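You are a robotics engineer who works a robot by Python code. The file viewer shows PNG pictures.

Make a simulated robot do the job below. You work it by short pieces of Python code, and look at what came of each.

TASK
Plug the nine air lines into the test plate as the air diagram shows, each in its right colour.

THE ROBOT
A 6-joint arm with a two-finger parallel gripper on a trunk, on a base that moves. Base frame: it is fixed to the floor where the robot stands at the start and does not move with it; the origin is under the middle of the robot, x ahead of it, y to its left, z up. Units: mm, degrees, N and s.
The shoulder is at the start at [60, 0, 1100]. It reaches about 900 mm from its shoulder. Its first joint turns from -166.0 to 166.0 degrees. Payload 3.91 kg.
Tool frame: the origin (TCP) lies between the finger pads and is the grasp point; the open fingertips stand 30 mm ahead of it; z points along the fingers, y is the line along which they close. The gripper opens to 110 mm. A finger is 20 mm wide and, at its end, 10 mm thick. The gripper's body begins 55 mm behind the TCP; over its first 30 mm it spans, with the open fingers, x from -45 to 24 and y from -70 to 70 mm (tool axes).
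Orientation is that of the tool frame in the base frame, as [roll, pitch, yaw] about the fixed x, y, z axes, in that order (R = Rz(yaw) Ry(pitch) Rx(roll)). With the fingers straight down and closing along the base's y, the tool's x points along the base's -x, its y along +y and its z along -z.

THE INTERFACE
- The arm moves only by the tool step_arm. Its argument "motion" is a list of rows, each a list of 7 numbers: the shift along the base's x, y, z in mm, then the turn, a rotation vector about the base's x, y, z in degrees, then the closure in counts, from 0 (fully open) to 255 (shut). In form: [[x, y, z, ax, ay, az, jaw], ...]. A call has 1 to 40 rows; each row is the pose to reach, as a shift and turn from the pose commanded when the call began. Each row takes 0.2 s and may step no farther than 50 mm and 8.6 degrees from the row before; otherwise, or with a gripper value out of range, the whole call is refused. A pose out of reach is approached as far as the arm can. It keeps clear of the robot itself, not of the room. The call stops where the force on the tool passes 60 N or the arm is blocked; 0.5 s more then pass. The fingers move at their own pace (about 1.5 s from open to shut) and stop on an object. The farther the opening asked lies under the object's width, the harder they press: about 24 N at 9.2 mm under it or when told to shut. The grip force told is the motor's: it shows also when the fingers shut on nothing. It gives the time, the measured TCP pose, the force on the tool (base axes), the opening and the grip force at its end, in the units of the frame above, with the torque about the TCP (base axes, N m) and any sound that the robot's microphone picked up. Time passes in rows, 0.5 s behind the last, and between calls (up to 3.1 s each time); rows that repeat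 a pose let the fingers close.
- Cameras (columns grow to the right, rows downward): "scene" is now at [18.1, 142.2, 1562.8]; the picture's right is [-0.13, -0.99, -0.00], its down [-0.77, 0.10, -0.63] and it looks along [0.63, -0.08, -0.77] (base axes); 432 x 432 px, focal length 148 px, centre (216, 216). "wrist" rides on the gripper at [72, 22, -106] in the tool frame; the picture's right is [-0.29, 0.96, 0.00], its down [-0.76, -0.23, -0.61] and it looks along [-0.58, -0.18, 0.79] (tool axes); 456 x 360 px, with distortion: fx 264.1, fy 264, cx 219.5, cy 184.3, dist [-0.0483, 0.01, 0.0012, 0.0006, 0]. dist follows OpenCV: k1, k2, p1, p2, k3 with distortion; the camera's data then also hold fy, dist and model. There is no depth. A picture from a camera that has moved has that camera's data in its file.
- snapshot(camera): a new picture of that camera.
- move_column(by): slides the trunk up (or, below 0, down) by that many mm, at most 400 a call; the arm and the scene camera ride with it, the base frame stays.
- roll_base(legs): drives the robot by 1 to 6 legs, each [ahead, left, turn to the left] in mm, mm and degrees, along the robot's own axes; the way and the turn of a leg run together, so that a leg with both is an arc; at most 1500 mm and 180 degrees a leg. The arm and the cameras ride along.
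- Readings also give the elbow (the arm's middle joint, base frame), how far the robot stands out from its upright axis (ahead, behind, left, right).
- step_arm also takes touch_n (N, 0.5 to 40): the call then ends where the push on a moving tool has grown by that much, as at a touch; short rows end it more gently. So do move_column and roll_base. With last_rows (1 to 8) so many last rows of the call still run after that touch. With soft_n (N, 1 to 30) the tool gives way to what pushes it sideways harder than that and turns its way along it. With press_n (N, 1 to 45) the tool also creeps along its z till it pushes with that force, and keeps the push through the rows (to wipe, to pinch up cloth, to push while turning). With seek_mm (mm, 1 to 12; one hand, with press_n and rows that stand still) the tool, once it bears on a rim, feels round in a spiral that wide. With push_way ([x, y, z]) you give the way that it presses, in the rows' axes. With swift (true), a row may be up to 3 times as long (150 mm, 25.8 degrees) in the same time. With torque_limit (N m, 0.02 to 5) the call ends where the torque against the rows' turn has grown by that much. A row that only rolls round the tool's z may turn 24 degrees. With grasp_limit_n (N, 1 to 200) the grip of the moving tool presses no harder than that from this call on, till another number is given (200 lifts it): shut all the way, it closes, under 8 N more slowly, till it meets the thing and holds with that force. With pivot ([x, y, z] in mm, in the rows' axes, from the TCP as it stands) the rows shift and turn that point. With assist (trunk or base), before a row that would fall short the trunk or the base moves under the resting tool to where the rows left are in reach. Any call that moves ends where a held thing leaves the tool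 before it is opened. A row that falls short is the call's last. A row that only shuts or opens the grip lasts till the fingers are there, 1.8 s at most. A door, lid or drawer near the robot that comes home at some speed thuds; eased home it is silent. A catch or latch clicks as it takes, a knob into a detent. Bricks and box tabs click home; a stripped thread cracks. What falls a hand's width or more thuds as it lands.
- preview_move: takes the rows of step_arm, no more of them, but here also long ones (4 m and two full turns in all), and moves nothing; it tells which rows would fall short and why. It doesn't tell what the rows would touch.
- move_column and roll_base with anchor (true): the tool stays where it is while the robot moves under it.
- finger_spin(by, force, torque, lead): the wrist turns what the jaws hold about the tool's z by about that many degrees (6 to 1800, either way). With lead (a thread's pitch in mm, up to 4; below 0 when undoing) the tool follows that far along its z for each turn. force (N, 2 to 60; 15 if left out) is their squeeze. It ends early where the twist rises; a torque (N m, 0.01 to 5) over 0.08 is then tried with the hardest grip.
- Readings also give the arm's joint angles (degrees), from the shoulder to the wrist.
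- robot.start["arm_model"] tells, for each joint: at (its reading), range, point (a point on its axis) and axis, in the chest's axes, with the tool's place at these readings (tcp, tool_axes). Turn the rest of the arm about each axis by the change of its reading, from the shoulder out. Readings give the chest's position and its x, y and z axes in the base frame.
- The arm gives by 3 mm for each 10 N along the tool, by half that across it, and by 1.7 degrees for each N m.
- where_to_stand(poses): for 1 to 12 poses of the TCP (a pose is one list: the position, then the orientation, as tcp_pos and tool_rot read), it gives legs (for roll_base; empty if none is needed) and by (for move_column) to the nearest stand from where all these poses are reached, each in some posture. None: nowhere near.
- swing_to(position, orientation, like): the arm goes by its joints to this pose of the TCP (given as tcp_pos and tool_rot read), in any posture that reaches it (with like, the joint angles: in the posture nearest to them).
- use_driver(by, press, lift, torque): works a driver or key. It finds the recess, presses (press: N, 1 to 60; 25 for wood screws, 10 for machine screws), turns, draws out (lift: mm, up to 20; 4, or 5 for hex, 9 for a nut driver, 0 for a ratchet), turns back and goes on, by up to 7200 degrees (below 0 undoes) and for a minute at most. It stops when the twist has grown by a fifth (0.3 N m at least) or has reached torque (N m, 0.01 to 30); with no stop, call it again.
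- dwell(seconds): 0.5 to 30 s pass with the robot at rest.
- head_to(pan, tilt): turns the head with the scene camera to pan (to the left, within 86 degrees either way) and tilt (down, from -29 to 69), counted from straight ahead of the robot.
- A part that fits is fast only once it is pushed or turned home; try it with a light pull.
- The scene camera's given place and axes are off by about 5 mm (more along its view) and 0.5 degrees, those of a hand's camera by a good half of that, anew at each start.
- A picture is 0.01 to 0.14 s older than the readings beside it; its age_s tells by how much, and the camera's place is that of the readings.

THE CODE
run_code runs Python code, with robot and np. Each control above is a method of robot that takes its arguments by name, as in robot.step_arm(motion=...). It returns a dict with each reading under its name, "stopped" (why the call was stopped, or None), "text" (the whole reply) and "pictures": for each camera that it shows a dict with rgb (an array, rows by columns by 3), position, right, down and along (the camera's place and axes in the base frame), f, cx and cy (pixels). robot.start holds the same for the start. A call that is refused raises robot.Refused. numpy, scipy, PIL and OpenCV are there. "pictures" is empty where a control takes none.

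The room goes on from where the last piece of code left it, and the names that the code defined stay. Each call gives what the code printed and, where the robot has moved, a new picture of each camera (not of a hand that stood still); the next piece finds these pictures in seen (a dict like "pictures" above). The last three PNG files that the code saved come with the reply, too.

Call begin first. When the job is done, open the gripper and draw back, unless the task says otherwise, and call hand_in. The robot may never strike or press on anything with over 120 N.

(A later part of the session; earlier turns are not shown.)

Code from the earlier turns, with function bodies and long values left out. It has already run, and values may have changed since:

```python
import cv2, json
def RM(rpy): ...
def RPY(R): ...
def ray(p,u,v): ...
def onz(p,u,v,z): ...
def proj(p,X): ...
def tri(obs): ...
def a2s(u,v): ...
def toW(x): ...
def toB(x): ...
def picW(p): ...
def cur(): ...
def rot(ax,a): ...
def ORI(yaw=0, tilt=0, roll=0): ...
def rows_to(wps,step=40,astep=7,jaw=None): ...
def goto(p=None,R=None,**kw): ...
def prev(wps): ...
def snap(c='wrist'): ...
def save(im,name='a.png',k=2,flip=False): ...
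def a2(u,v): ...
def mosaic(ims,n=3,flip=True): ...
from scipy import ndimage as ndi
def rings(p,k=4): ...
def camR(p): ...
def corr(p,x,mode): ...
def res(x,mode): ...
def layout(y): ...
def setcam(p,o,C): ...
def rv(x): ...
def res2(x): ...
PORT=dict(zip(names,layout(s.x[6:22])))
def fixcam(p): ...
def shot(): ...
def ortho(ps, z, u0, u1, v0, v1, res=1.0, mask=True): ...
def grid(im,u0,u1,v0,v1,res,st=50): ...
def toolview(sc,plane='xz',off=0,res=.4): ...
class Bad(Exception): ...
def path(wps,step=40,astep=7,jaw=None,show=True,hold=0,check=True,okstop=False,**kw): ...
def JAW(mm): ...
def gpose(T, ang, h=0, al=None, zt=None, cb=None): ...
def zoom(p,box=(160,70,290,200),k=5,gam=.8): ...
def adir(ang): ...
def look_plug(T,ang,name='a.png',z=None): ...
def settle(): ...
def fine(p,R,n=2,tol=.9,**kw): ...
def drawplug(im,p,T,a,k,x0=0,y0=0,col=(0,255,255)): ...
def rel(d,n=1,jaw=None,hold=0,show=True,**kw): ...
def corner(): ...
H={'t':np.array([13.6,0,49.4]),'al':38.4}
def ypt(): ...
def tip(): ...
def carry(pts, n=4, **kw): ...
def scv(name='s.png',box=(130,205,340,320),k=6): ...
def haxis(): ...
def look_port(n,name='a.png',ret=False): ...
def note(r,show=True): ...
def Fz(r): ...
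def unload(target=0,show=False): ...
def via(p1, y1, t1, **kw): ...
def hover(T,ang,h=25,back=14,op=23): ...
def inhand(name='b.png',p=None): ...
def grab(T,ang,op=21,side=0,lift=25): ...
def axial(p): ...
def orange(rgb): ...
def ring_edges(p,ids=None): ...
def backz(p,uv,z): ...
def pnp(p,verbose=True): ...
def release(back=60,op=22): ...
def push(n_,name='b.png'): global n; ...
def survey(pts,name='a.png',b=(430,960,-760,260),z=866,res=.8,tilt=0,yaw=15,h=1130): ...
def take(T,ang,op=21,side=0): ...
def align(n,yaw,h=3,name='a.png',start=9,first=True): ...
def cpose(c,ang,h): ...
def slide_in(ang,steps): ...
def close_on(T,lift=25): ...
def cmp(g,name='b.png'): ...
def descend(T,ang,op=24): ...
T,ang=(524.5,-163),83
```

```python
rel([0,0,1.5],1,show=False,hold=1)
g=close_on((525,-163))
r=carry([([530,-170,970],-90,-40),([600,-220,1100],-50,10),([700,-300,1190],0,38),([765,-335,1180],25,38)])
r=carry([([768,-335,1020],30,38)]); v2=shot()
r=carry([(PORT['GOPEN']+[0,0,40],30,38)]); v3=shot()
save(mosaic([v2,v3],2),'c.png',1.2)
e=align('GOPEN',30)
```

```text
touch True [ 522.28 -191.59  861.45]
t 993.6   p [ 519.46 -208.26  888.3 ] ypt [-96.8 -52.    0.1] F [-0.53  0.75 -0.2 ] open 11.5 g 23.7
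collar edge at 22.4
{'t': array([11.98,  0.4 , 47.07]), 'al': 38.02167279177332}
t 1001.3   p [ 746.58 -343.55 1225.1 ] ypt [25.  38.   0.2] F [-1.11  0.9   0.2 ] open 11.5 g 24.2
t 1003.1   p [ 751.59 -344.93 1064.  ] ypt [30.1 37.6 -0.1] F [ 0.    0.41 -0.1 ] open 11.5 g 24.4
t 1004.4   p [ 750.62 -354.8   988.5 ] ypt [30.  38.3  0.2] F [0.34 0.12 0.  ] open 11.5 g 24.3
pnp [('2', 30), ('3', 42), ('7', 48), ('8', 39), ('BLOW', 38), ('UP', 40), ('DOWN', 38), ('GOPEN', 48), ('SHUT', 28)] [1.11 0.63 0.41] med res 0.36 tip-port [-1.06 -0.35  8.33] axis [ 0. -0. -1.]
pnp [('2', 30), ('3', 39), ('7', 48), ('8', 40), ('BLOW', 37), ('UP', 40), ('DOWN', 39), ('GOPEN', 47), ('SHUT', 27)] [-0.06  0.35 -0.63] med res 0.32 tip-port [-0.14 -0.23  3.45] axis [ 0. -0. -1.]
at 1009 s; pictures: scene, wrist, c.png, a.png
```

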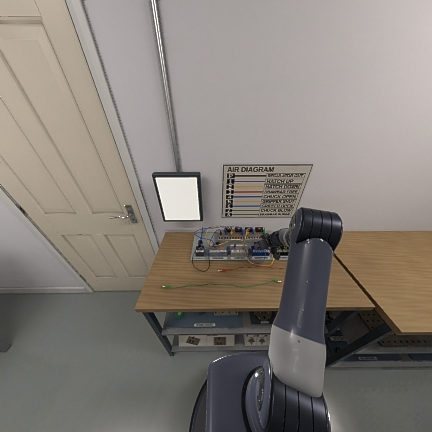

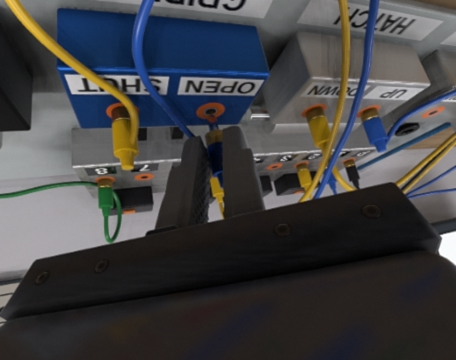

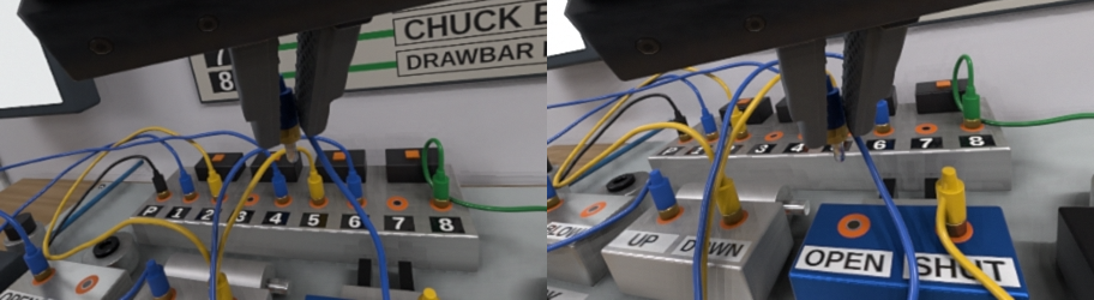

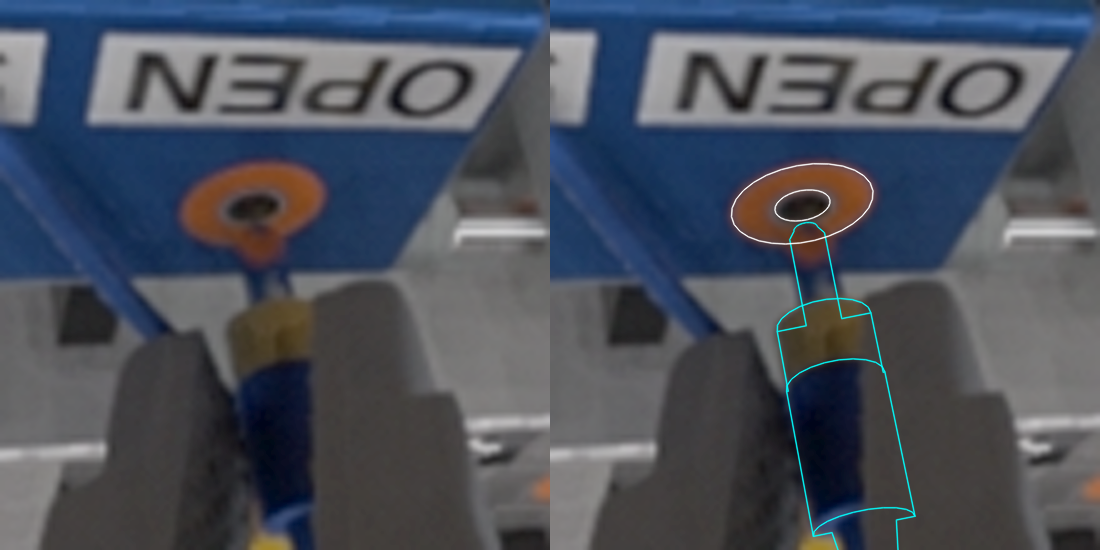

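```python
push('GOPEN','a.png')
release()
via([640,-400,1150],15,10,show=False)
V=survey([(690,-300),(520,-400),(520,20)],'c.png',tilt=0,h=1150); save(V[0]['rgb'][:250],'b.png',2.2,True)
```

```text
pnp [('2', 30), ('3', 39), ('7', 48), ('8', 40), ('BLOW', 37), ('UP', 39), ('DOWN', 39), ('GOPEN', 47), ('SHUT', 27)] [-0.06  0.34 -0.64] med res 0.32 tip-port [-0.13 -0.24  3.45] axis [ 0. -0. -1.]
   >> heard: snap
-1.5:-0(-0,-0) 0.0:2(-0,0) 1.4:1(-1,-1) 2.0:2(-2,-0) 3.5:4(-2,-0) 5.4:3(-1,-0) 5.7:6(-1,0) 6.7:8(-3,-0) 6.9:10(-1,1) 8.5:12(-1,1) 8.7:13(-1,1) 11.1:10(-0,-0) 11.5:12(-2,-1) 11.5:14(0,-0) SNAP
pnp [('2', 28), ('3', 31), ('5', 17), ('7', 32), ('8', 34), ('BLOW', 19), ('UP', 40), ('DOWN', 39), ('GOPEN', 31), ('SHUT', 29)] [ 0.44  0.81 -0.45] med res 0.42 tip-port [ -1.09  -0.53 -12.14] axis [ 0.02  0.01 -1.  ]
pull -4.9 depth 11.4
t 1029.9   p [ 713.3  -374.08  985.1 ] ypt [30.2 38.1 -0. ] F [0.53 0.07 0.4 ] open 21.9 g 0.0
at 1039 s; pictures: scene, wrist, a.png, c.png, b.png
```

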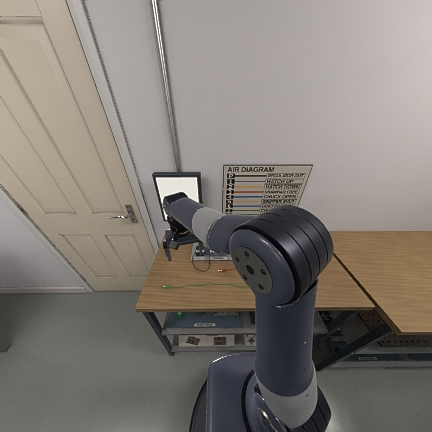

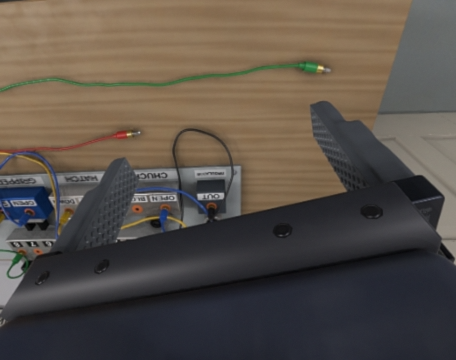

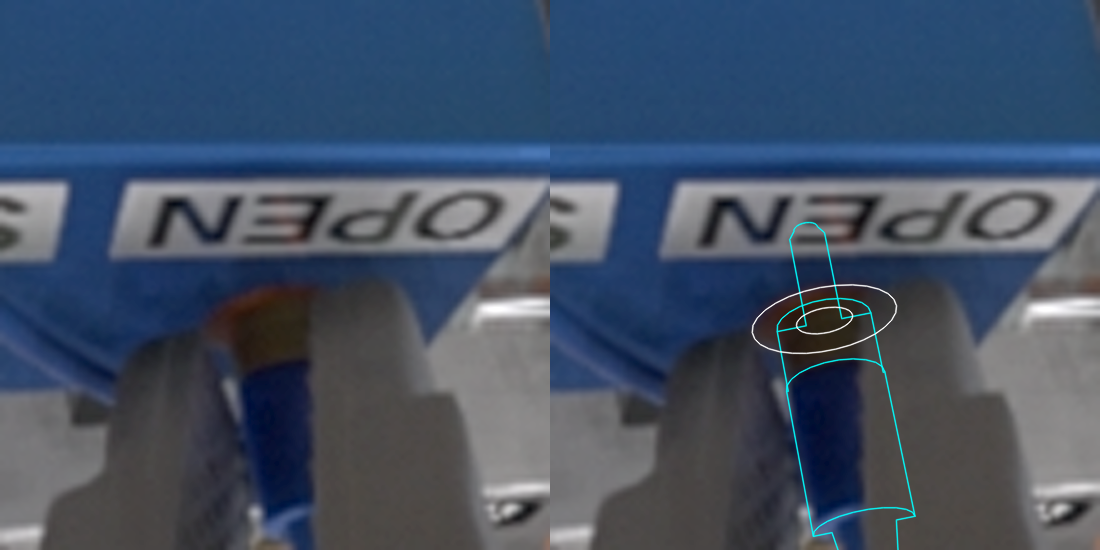

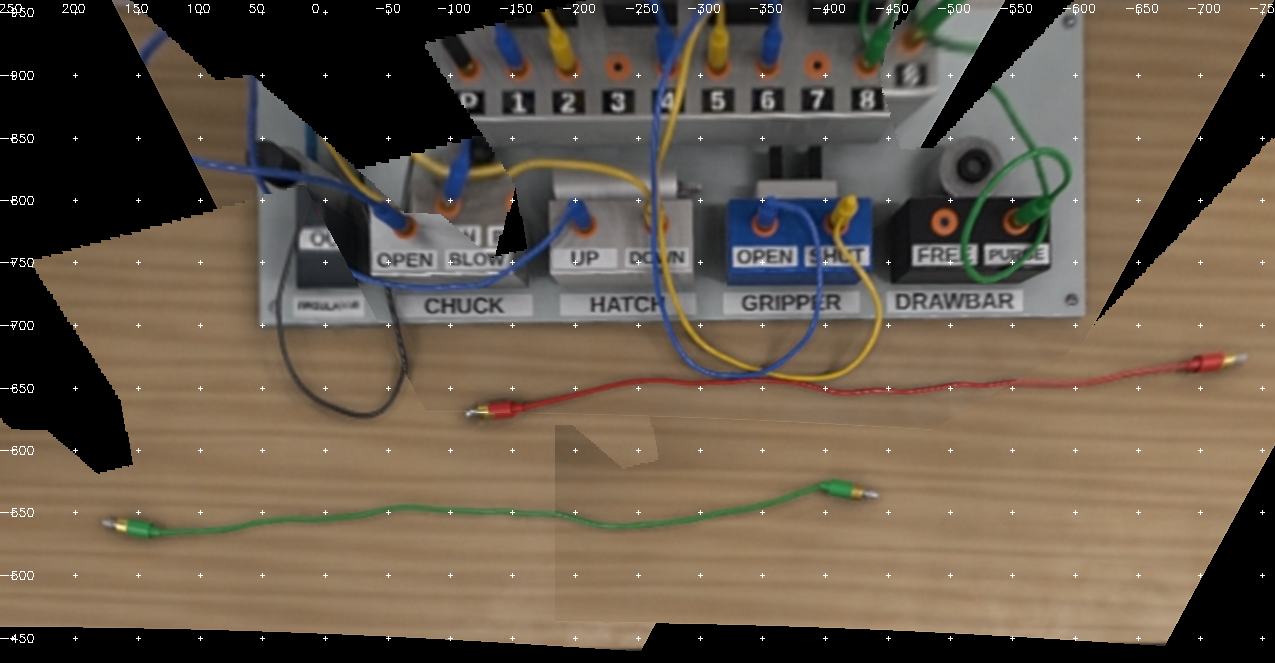

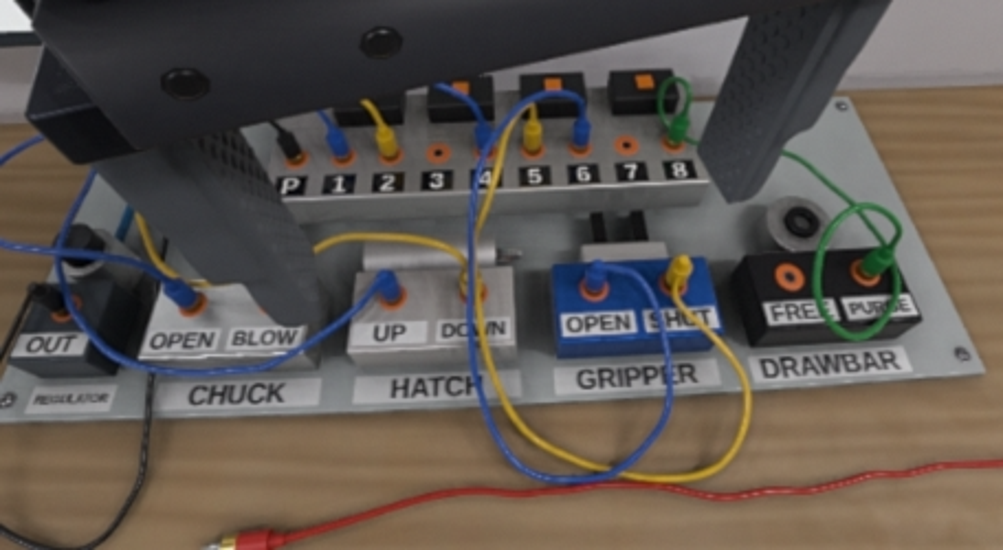

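```python
via([600,-200,1100],-70,-30,show=False,jaw=JAW(23))
T,ang=(631,-113),95
hover(T,ang,25,back=18)
p=look_plug(T,ang,z=867.5)
```

```text
t 1045.6   p [ 638.24 -179.51  910.7 ] ypt [-84.8 -52.    0.1] F [ 0.44  0.1  -0.6 ] open 23.4 g 0.0
at 1046 s; pictures: scene, wrist, a.png
```

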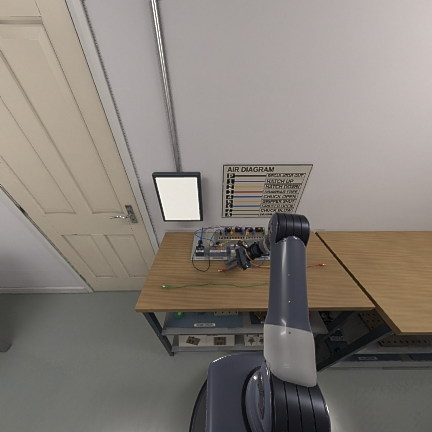

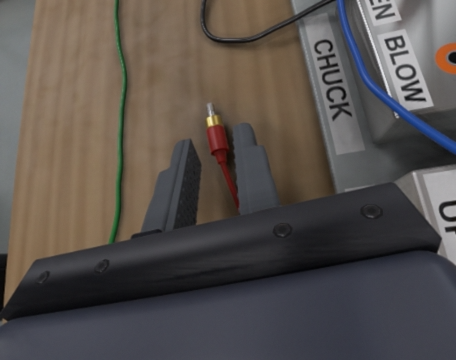

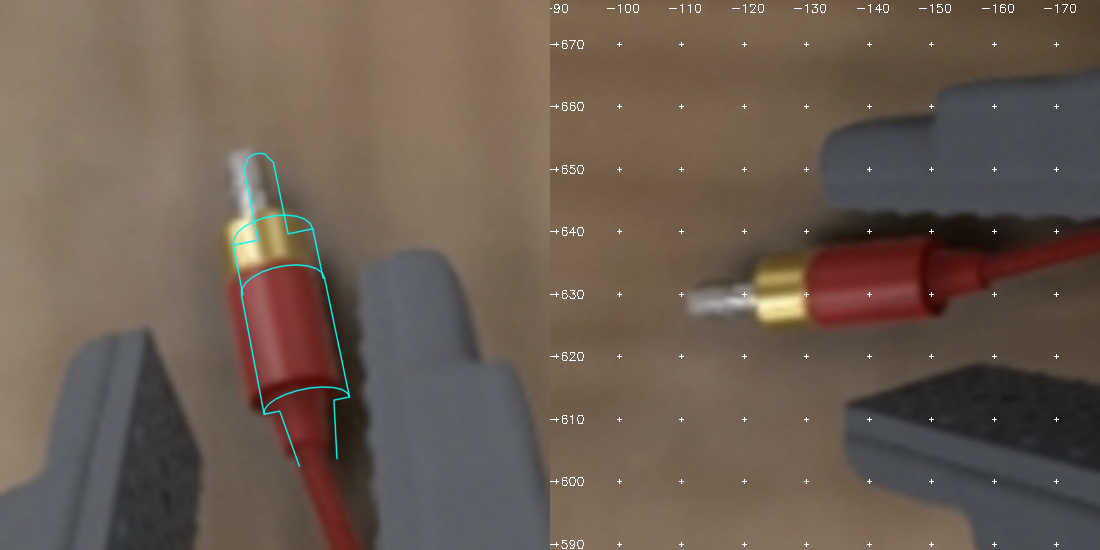

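```python
CB=31.
g=take((628.8,-111.3),96,22)
r=carry([([575,-60,905],-88,-52),([570,0,915],-88,-52)],step=12,touch_n=3)
r=carry([([590,-80,1080],-80,-30),([680,-200,1160],-50,20),([790,-230,1090],-25,38)],step=20)
sc=scv(); v2=shot()
r=carry([([825,-232,990],-20,38)],step=15,touch_n=4); v3=shot()
save(mosaic([v2,v3],2),'c.png',1.4)
```

```text
t 1048.1   p [ 634.08 -160.59  899.5 ] ypt [-84.1 -51.9  -0.1] F [ 0.36 -0.2   0.8 ] open 21.7 g 0.2
touch True corner [ 632.39 -141.85  860.42]
t 1052.5   p [ 634.21 -158.87  887.  ] ypt [-84.2 -51.9  -0.2] F [-0.61  0.05 -1.3 ] open 11.6 g 24.1
H {'t': array([14.34,  0.2 , 50.01]), 'al': np.float64(38.10697955356459)}
t 1054.2   p [ 634.62 -160.11  911.3 ] ypt [-84.2 -52.5  -0.2] F [ 0.55 -0.66  0.2 ] open 11.5 g 23.7
collar edge at 20.9
{'t': array([14.4 ,  0.4 , 50.09]), 'al': 38.10697955356459}
t 1060.4   p [571.64 -47.67 935.3 ] ypt [-87.6 -51.5  -0.1] F [ 0.75 -0.29  0.1 ] open 11.5 g 23.5
t 1066.1   p [ 772.94 -222.3  1136.5 ] ypt [-25.   37.7   0.2] F [-0.46 -0.19 -0.1 ] open 11.5 g 24.2
t 1071.0   p [ 804.32 -224.32 1041.2 ] ypt [-19.8  38.   -0. ] F [ 0.22 -0.36  0.1 ] open 11.5 g 23.8
at 1071 s; pictures: scene, wrist, s.png, c.png
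```

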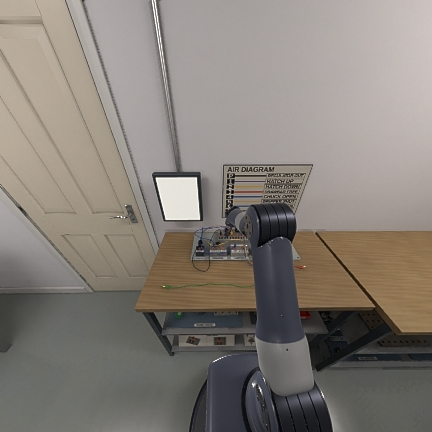

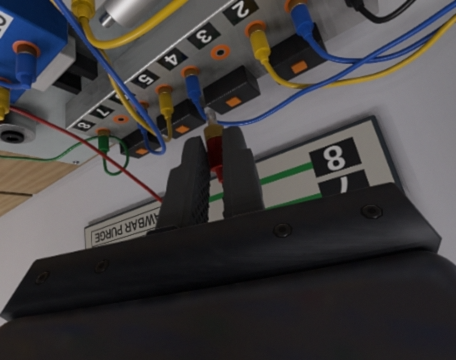

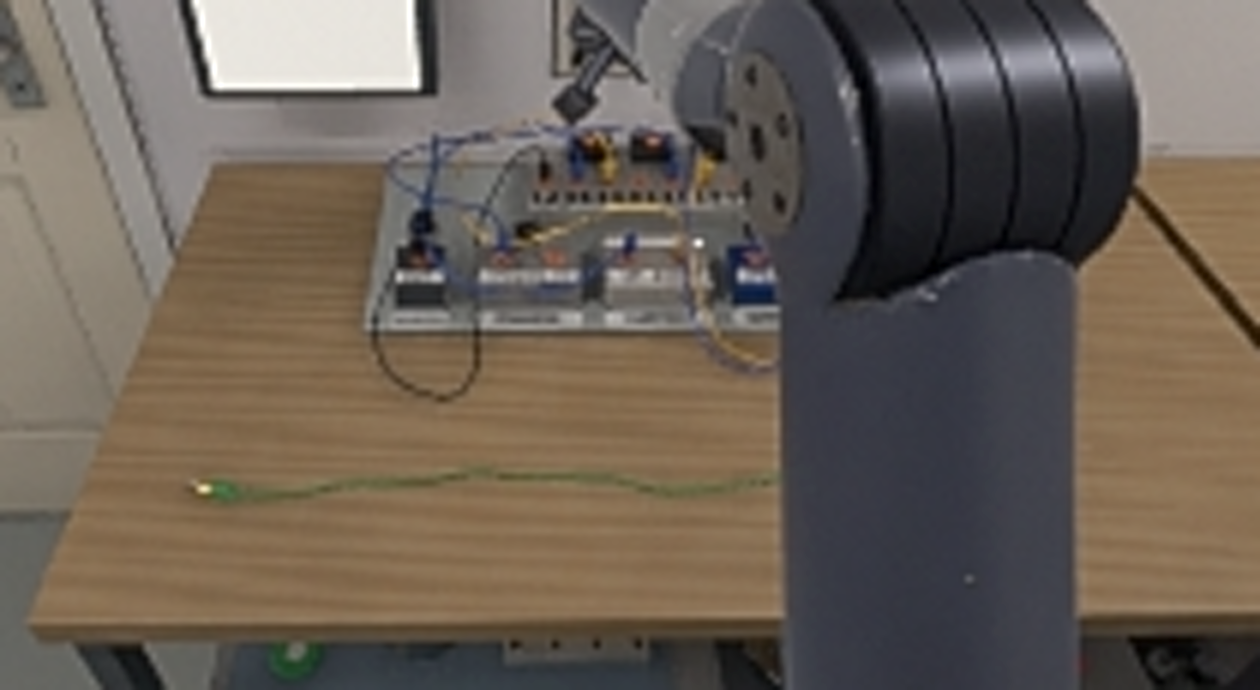

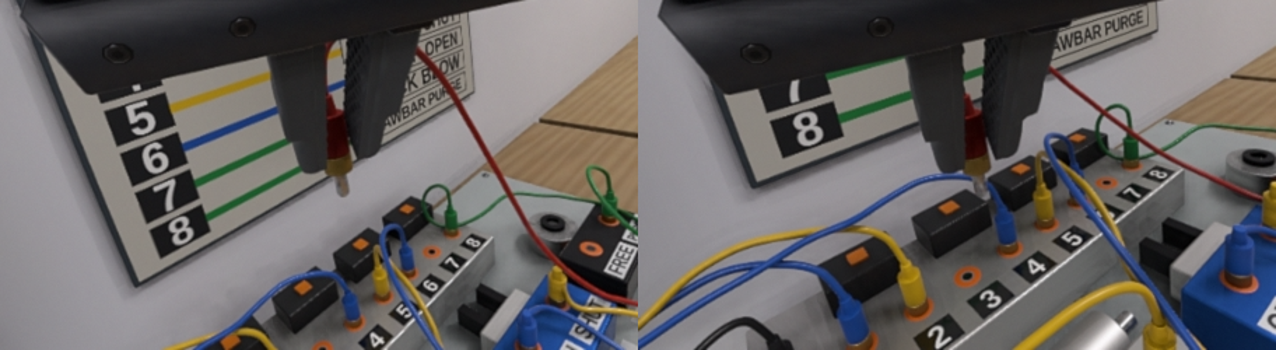

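```python
r=carry([([846,-236,945],-20,38),([850,-238,917],-20,38),(PORT['3']+[0,0,9],-20,38)],step=10,touch_n=4)
e=align('3',-20,first=False)
```

```text
t 1075.8   p [ 861.54 -233.43  960.7 ] ypt [-19.9  37.8  -0.2] F [-0.1   0.02 -0.3 ] open 11.3 g 23.3
pnp [('1', 39), ('2', 39), ('3', 48), ('4', 48), ('5', 40), ('6', 43), ('7', 48), ('8', 34)] [-0.15 -0.7  -0.49] med res 0.26 tip-port [ 2.15 -1.63  7.3 ] axis [-0.  0. -1.]
pnp [('1', 43), ('2', 39), ('3', 48), ('4', 42), ('5', 38), ('6', 42), ('7', 48), ('8', 35)] [-0.11 -0.52  0.11] med res 0.27 tip-port [-0.88  0.12  3.14] axis [-0. -0. -1.]
pnp [('1', 43), ('2', 39), ('3', 48), ('4', 48), ('5', 37), ('6', 40), ('7', 48), ('8', 35)] [-0.62 -0.37  0.6 ] med res 0.27 tip-port [0.12 0.69 3.16] axis [-0. -0. -1.]
pnp [('1', 42), ('2', 39), ('3', 48), ('4', 40), ('5', 38), ('6', 39), ('7', 48), ('8', 34)] [-0.89 -0.4  -0.  ] med res 0.26 tip-port [ 0.12 -0.3   2.84] axis [-0. -0. -1.]
at 1081 s; pictures: scene, wrist, a.png
```

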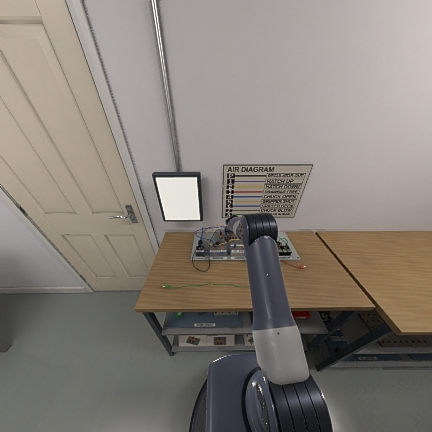

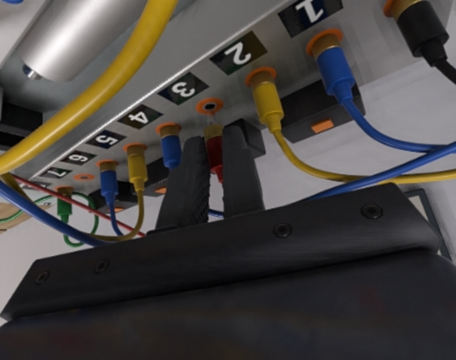

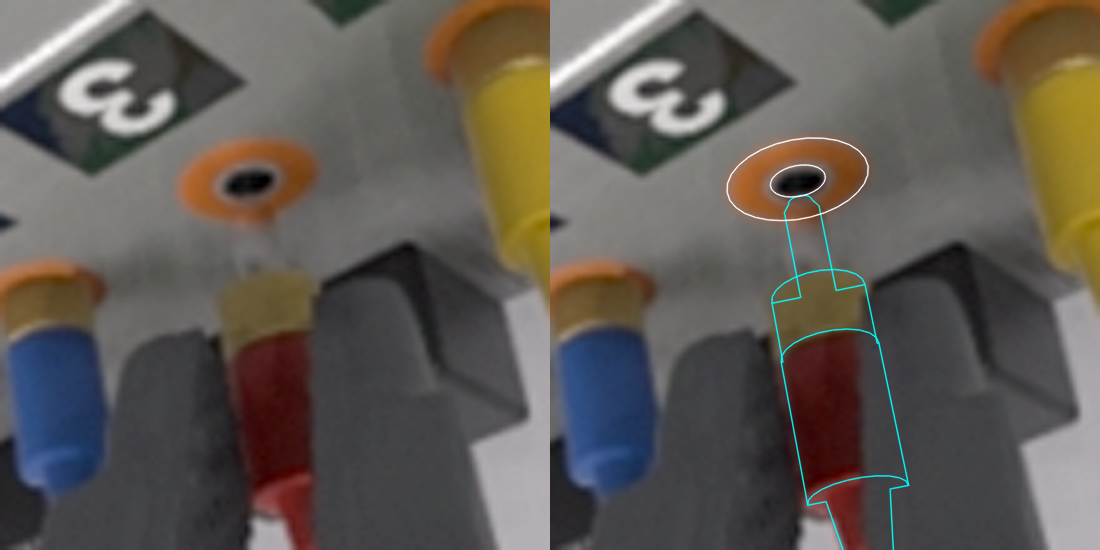

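```python
push('3',None)
release(back=90,op=19)
r=rel([-20,0,90],5,touch_n=4)
via([680,-380,1170],15,0,show=False)
V=survey([(660,-480)],None,tilt=0,h=1150); b=(520,940,-760,-200)
save(grid(ortho(V,867,*b,.55),*b,.55),'a.png',1)
```

```text
pnp [('1', 42), ('2', 39), ('3', 48), ('4', 40), ('5', 38), ('6', 40), ('7', 48), ('8', 35)] [-0.89 -0.39  0.01] med res 0.28 tip-port [ 0.11 -0.3   2.84] axis [-0. -0. -1.]
   >> heard: snap
-0.1:-1(0,0) 0.8:0(-0,0) 1.0:1(1,2) 3.3:2(1,1) 3.8:4(-0,-0) 5.0:3(-0,-0) 7.5:6(-0,1) 7.4:7(1,0) 7.9:8(1,-1) 7.7:10(-1,-1) 8.0:12(-2,1) 9.9:13(-0,-1) 13.4:10(-2,-1) 13.5:14(-2,-0) SNAP
pnp [('P', 28), ('1', 48), ('2', 39), ('3', 34), ('4', 16)] [-0.49 -0.22 -0.3 ] med res 0.17 tip-port [  0.48   0.13 -13.35] axis [ 0.01 -0.   -1.  ]
pull -3.2 depth 13.4
t 1103.2   p [ 807.25 -214.85 1012.  ] ypt [-20.4  37.9  -0. ] F [-0.14  0.24 -0.2 ] open 19.4 g 0.2
t 1107.3   p [ 785.5 -212.3 1100.9] ypt [-20.4  37.9   0.1] F [-0.   -0.41  0.6 ] open 19.4 g 0.0
at 1111 s; pictures: scene, wrist, a.png
```

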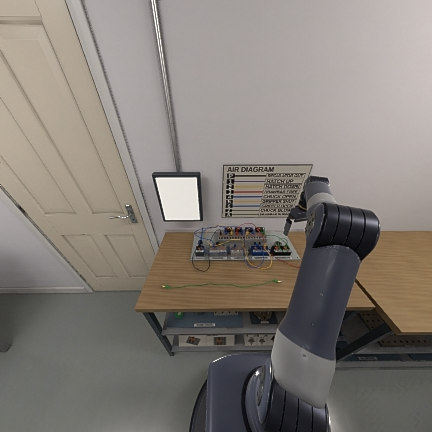

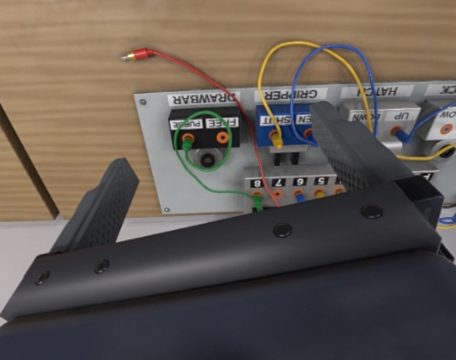

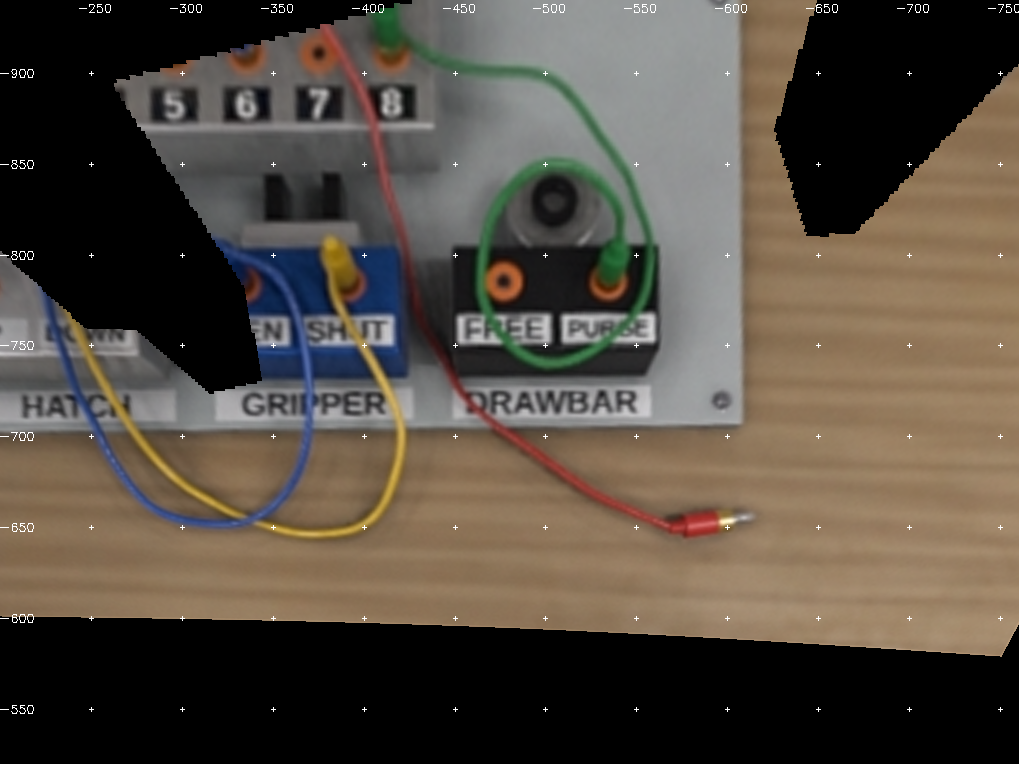

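```python
via([640,-500,1080],80,-35,show=False,jaw=JAW(24))
T,ang=(656,-614),-82
hover(T,ang,22,back=18,op=26)
p=look_plug(T,ang,z=867.5)
```

```text
t 1116.7   p [ 647.36 -548.18  910.4 ] ypt [ 98.2 -52.3   0.3] F [-0.14  0.24  0.2 ] open 26.3 g 0.1
at 1117 s; pictures: scene, wrist, a.png
```

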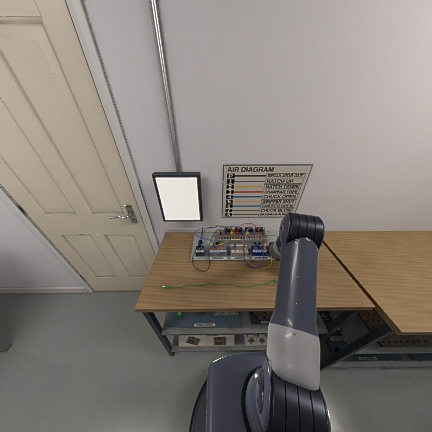

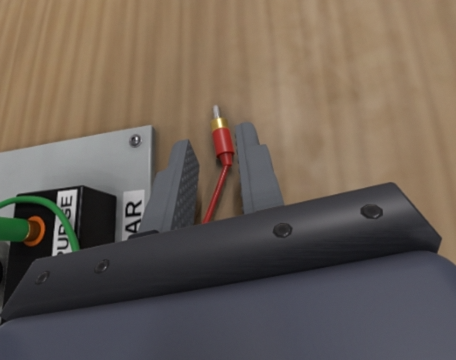

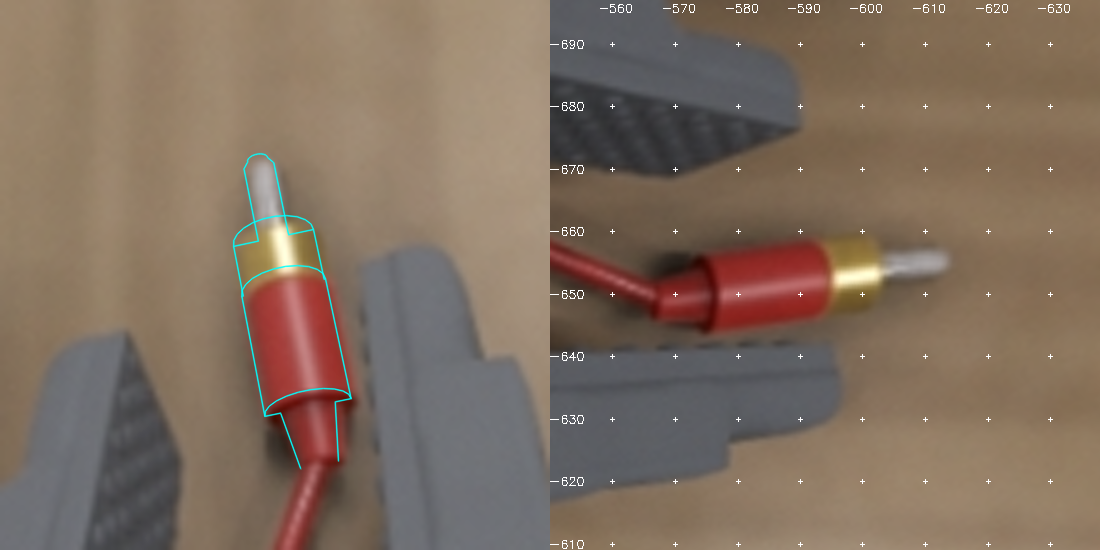

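```python
g=take((655.4,-613.7),-82,22)
r=carry([([660,-590,980],95,-40),([720,-540,1100],60,15),([775,-520,1100],25,38)],step=20); v2=pnp(shot())
r=carry([([762,-492,985],22,38)],step=15); v3=pnp(shot())
save(mosaic([v2,v3],2),'c.png',1.4)
```

```text
t 1118.5   p [ 649.63 -565.99  896.9 ] ypt [ 98.4 -51.9   0.5] F [0.78 0.21 0.3 ] open 22.2 g 0.0
touch True corner [ 652.16 -583.74  860.12]
t 1122.9   p [ 649.8  -566.14  887.1 ] ypt [ 98.5 -51.9   0.5] F [0.22 0.87 0.5 ] open 11.6 g 23.7
H {'t': array([14.04,  0.2 , 49.6 ]), 'al': np.float64(38.160034225223285)}
t 1124.4   p [ 648.15 -566.13  913.6 ] ypt [ 98.5 -51.9   0.5] F [ 0.41 -1.24 -0.4 ] open 11.6 g 24.1
collar edge at 21.6
{'t': array([13.67,  0.4 , 49.12]), 'al': 38.160034225223285}
t 1129.6   p [ 758.38 -528.8  1145.4 ] ypt [25.  37.9 -0.1] F [-0.39 -0.31 -0.9 ] open 11.6 g 24.2
no rings
t 1131.6   p [ 743.7  -499.37 1033.1 ] ypt [22.3 38.3  0.1] F [-0.39  0.1  -0.8 ] open 11.6 g 24.1
pnp [('8', 37), ('GOPEN', 39), ('SHUT', 28), ('FREE', 43), ('PURGE', 34)] [ 0.82 -0.47 -0.64] med res 0.32
at 1132 s; pictures: scene, wrist, c.png
```

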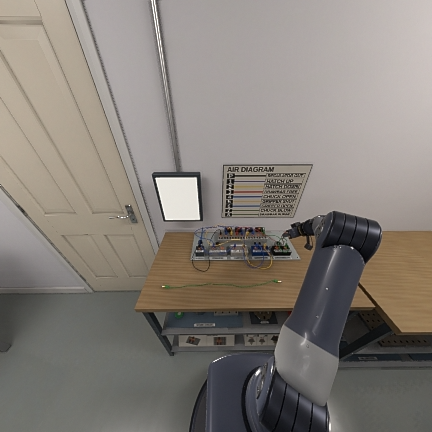

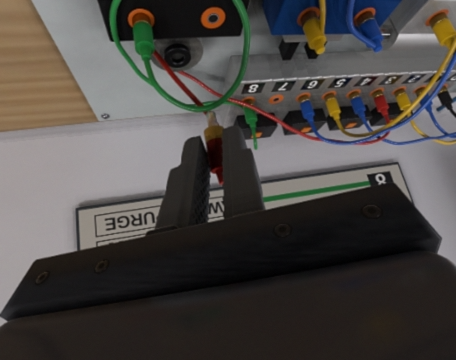

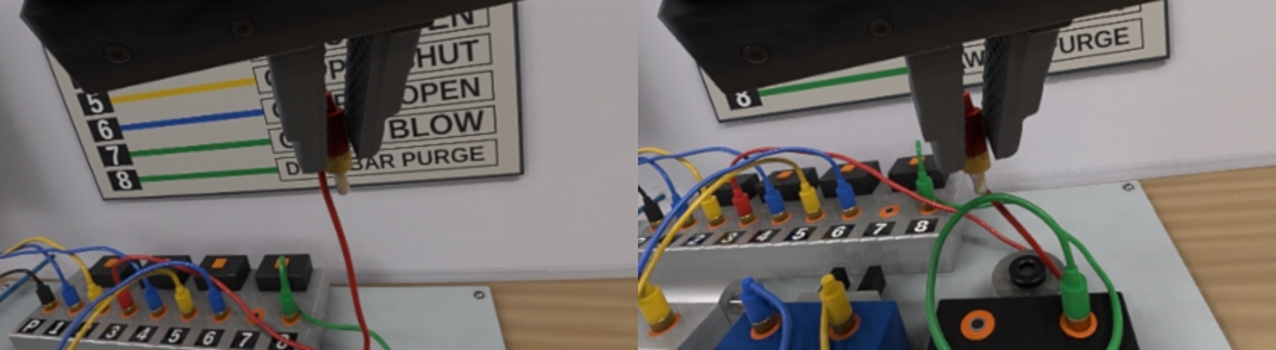

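```python
r=carry([([738,-494,985],22,38),([741,-494,916],22,38)],step=10,touch_n=4); v2=shot()
r=carry([(PORT['FREE']+[0,0,9],22,38)],step=6,touch_n=4)
e=align('FREE',22,first=False)
save(mosaic([v2,shot()],2),'c.png',1.4)
```

```text
t 1136.2   p [ 725.62 -501.88  962.6 ] ypt [21.7 38.2  0.1] F [ 0.94 -0.34  0.6 ] open 11.6 g 23.9
t 1138.1   p [ 744.85 -482.32  961.  ] ypt [21.7 38.2  0.1] F [-0.41  0.41  0.7 ] open 11.6 g 23.6
pnp [('6', 35), ('7', 42), ('GOPEN', 44), ('SHUT', 34), ('FREE', 46), ('PURGE', 48)] [ 0.96  0.42 -0.34] med res 0.38 tip-port [-2.24  0.67  9.11] axis [ 0.  0. -1.]
pnp [('6', 38), ('7', 40), ('GOPEN', 42), ('SHUT', 33), ('FREE', 48), ('PURGE', 48)] [ 1.03  0.29 -0.89] med res 0.34 tip-port [0.21 0.88 2.86] axis [ 0.  0. -1.]
pnp [('6', 38), ('7', 40), ('GOPEN', 42), ('SHUT', 34), ('FREE', 46), ('PURGE', 48)] [-0.   -0.11 -0.48] med res 0.37 tip-port [0.76 0.06 3.23] axis [ 0.  0. -1.]
pnp [('6', 35), ('7', 41), ('GOPEN', 42), ('SHUT', 34), ('FREE', 48), ('PURGE', 48)] [ 0.38  0.28 -0.1 ] med res 0.37 tip-port [-0.33 -0.2   3.34] axis [ 0.  0. -1.]
at 1143 s; pictures: scene, wrist, a.png, c.png
```

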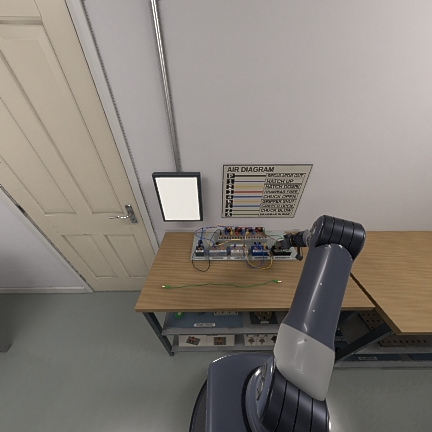

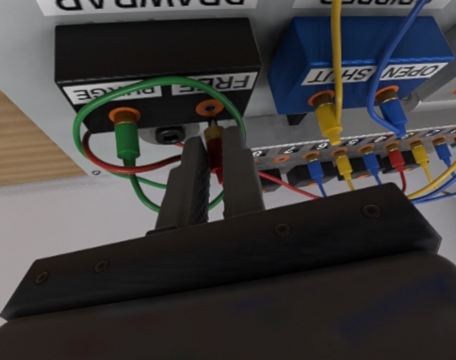

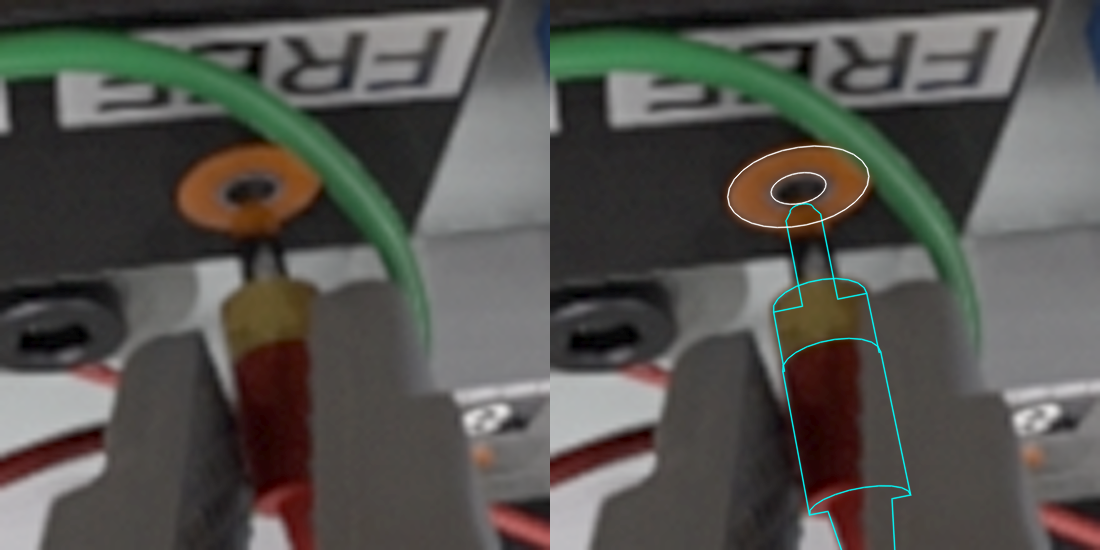

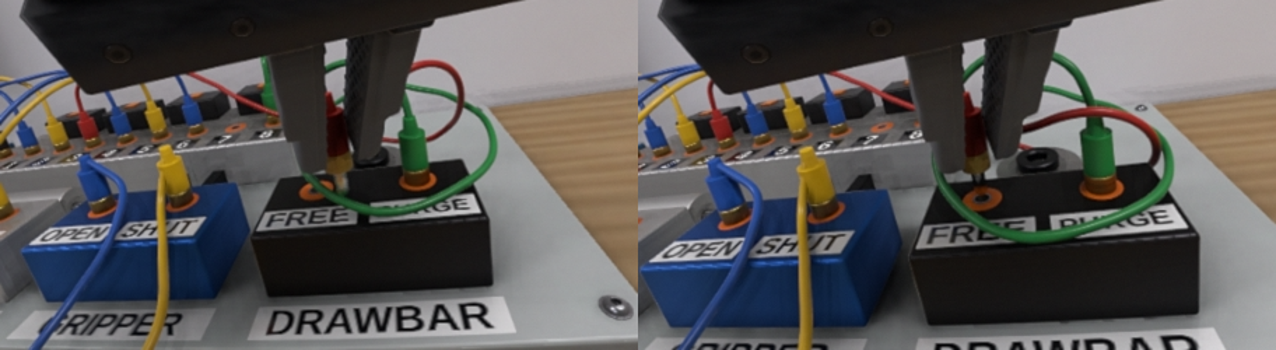

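```python
push('FREE','a.png')
release(back=90,op=20)
via([640,-480,1150],15,10,show=False)
V=survey([(700,-400)],None,tilt=3,h=1130); save(V[0]['rgb'][:250],'b.png',2.2,True)
```

```text
pnp [('6', 36), ('7', 41), ('GOPEN', 42), ('SHUT', 33), ('FREE', 48), ('PURGE', 48)] [ 0.39  0.25 -0.13] med res 0.36 tip-port [-0.3  -0.2   3.33] axis [ 0.  0. -1.]
   >> heard: snap
-0.8:0(-0,0) 0.6:0(0,0) 1.1:1(-2,0) 0.8:3(-0,1) 2.6:4(0,1) 5.0:4(-2,1) 5.3:5(-0,1) 7.6:7(-1,2) 6.8:10(-1,0) 6.8:12(-3,2) 10.5:11(-0,1) 11.6:10(-0,0) 11.8:13(-0,1) 11.9:15(-1,1) SNAP
pnp [('5', 26), ('6', 33), ('7', 35), ('GOPEN', 34), ('SHUT', 33), ('FREE', 41), ('PURGE', 42)] [0.38 0.7  0.38] med res 0.28 tip-port [  0.02  -0.07 -12.6 ] axis [ 0.01 -0.   -1.  ]
pull -4.0 depth 11.9
t 1165.1   p [ 695.03 -502.85 1011.6 ] ypt [22.  37.8 -0.3] F [-0.08 -0.7   0.3 ] open 20.9 g 0.2
at 1170 s; pictures: scene, wrist, a.png, b.png
```

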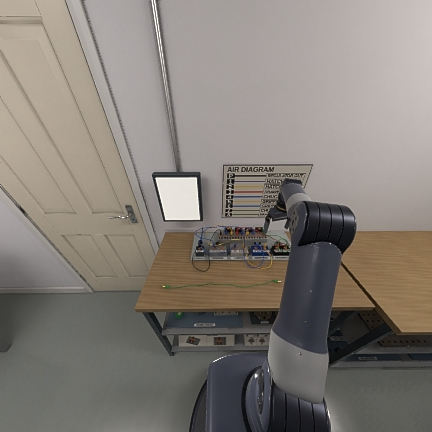

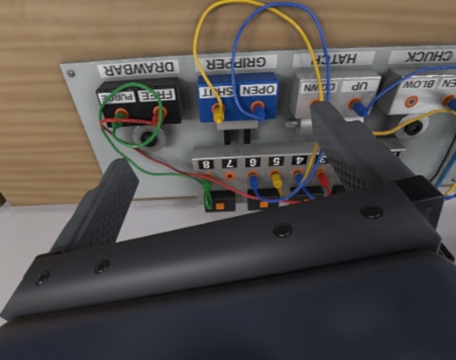

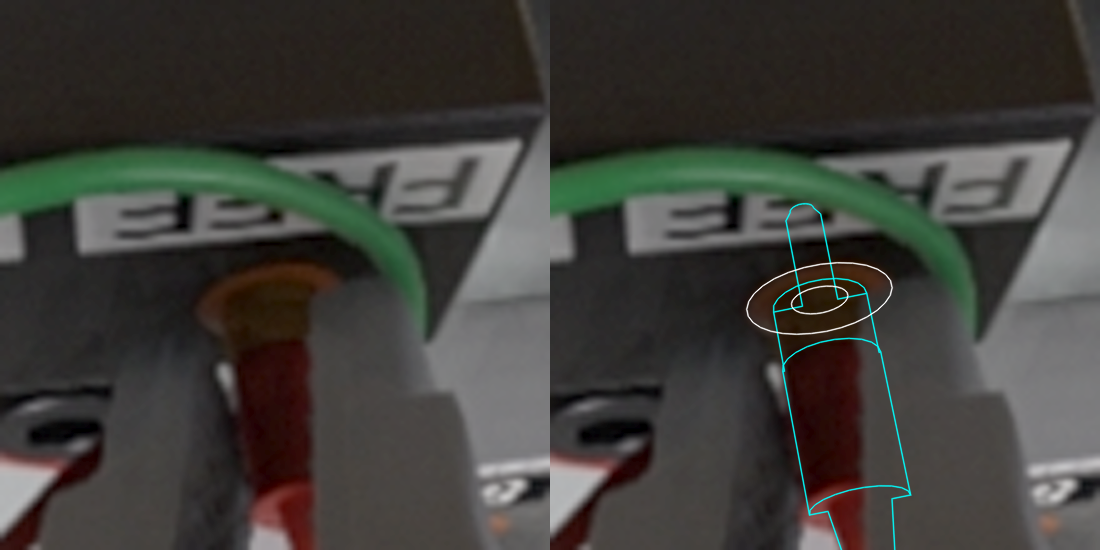

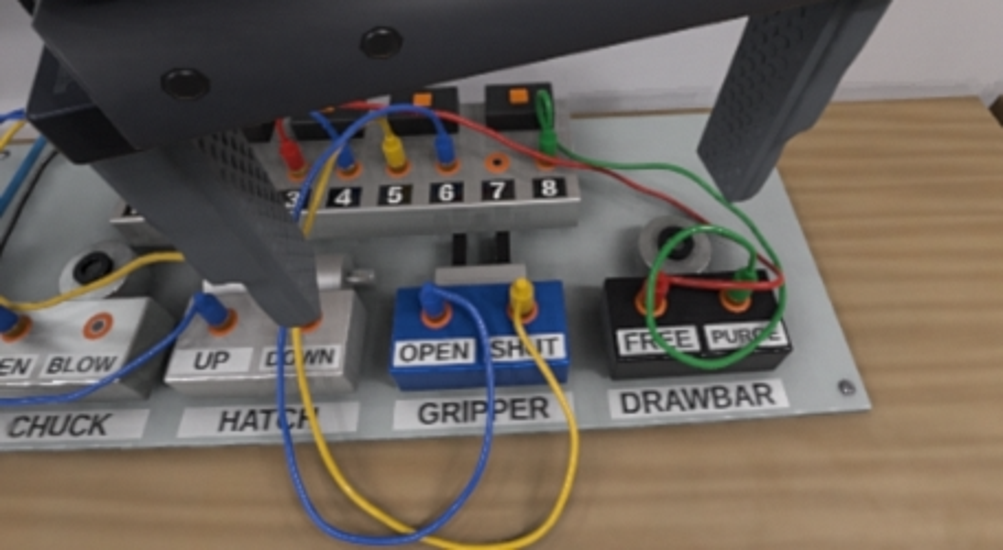

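```python
via([810,-390,1050],0,15,jaw=0,show=False); settle(); a1=pnp(shot())
via([820,-430,1040],55,25,show=False); settle(); a2_=pnp(shot())
def redline(p):
    im=p['rgb'].astype(float); m=(im[...,0]>1.9*im[...,1])&(im[...,0]>1.7*im[...,2])&(im[...,0]>70)&(im[...,1]-im[...,2]<15)
    return ndi.gaussian_filter(m.astype(np.float32),1.)
m1,m2=redline(a1),redline(a2_)
for v in (-350,-365,-383,-400,-415,-440):
    U,Z=np.meshgrid(np.arange(830,910,.5),np.arange(900,1000,.5)); X=np.c_[U.ravel(),np.full(U.size,v),Z.ravel()]
    sc_=1
    for p,m in((a1,m1),(a2_,m2)):
        uv=proj(p,X).astype(np.float32); sc_=sc_*cv2.remap(m,uv[:,0].reshape(U.shape),uv[:,1].reshape(U.shape),cv2.INTER_LINEAR)
    print(v,X[sc_.argmax()],sc_.max().round(2))
save(mosaic([a1,a2_],2),'b.png',1.4)
via([640,-430,1130],60,-10,show=False,jaw=JAW(23))
T,ang=(565,-443),-98
hover(T,ang,22,back=16,op=26)
p=look_plug(T,ang,z=867.5)
```

```text
pnp [('2', 36), ('3', 19), ('4', 32), ('5', 34), ('6', 31), ('7', 48), ('8', 41), ('FREE', 39), ('PURGE', 39)] [-0.13 -0.11  0.14] med res 0.17 pnp [('5', 39), ('6', 33), ('7', 37), ('8', 30), ('DOWN', 36), ('GOPEN', 23)] [-0.02  0.26 -0.01] med res 0.15 -350 [ 884. -350.  952.] 0.87
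-365 [ 881.5 -365.   945.5] 0.91
-383 [ 877.5 -383.   937. ] 0.89
-400 [ 874. -400.  926.] 0.89
-415 [ 871.5 -415.   918. ] 0.91
-440 [ 868.5 -440.   912. ] 0.85
t 1179.0   p [ 573.34 -378.65  908.2 ] ypt [ 82.  -51.9  -0.1] F [-0.2  -0.78  0.2 ] open 25.8 g 0.0
at 1179 s; pictures: scene, wrist, b.png, a.png
```

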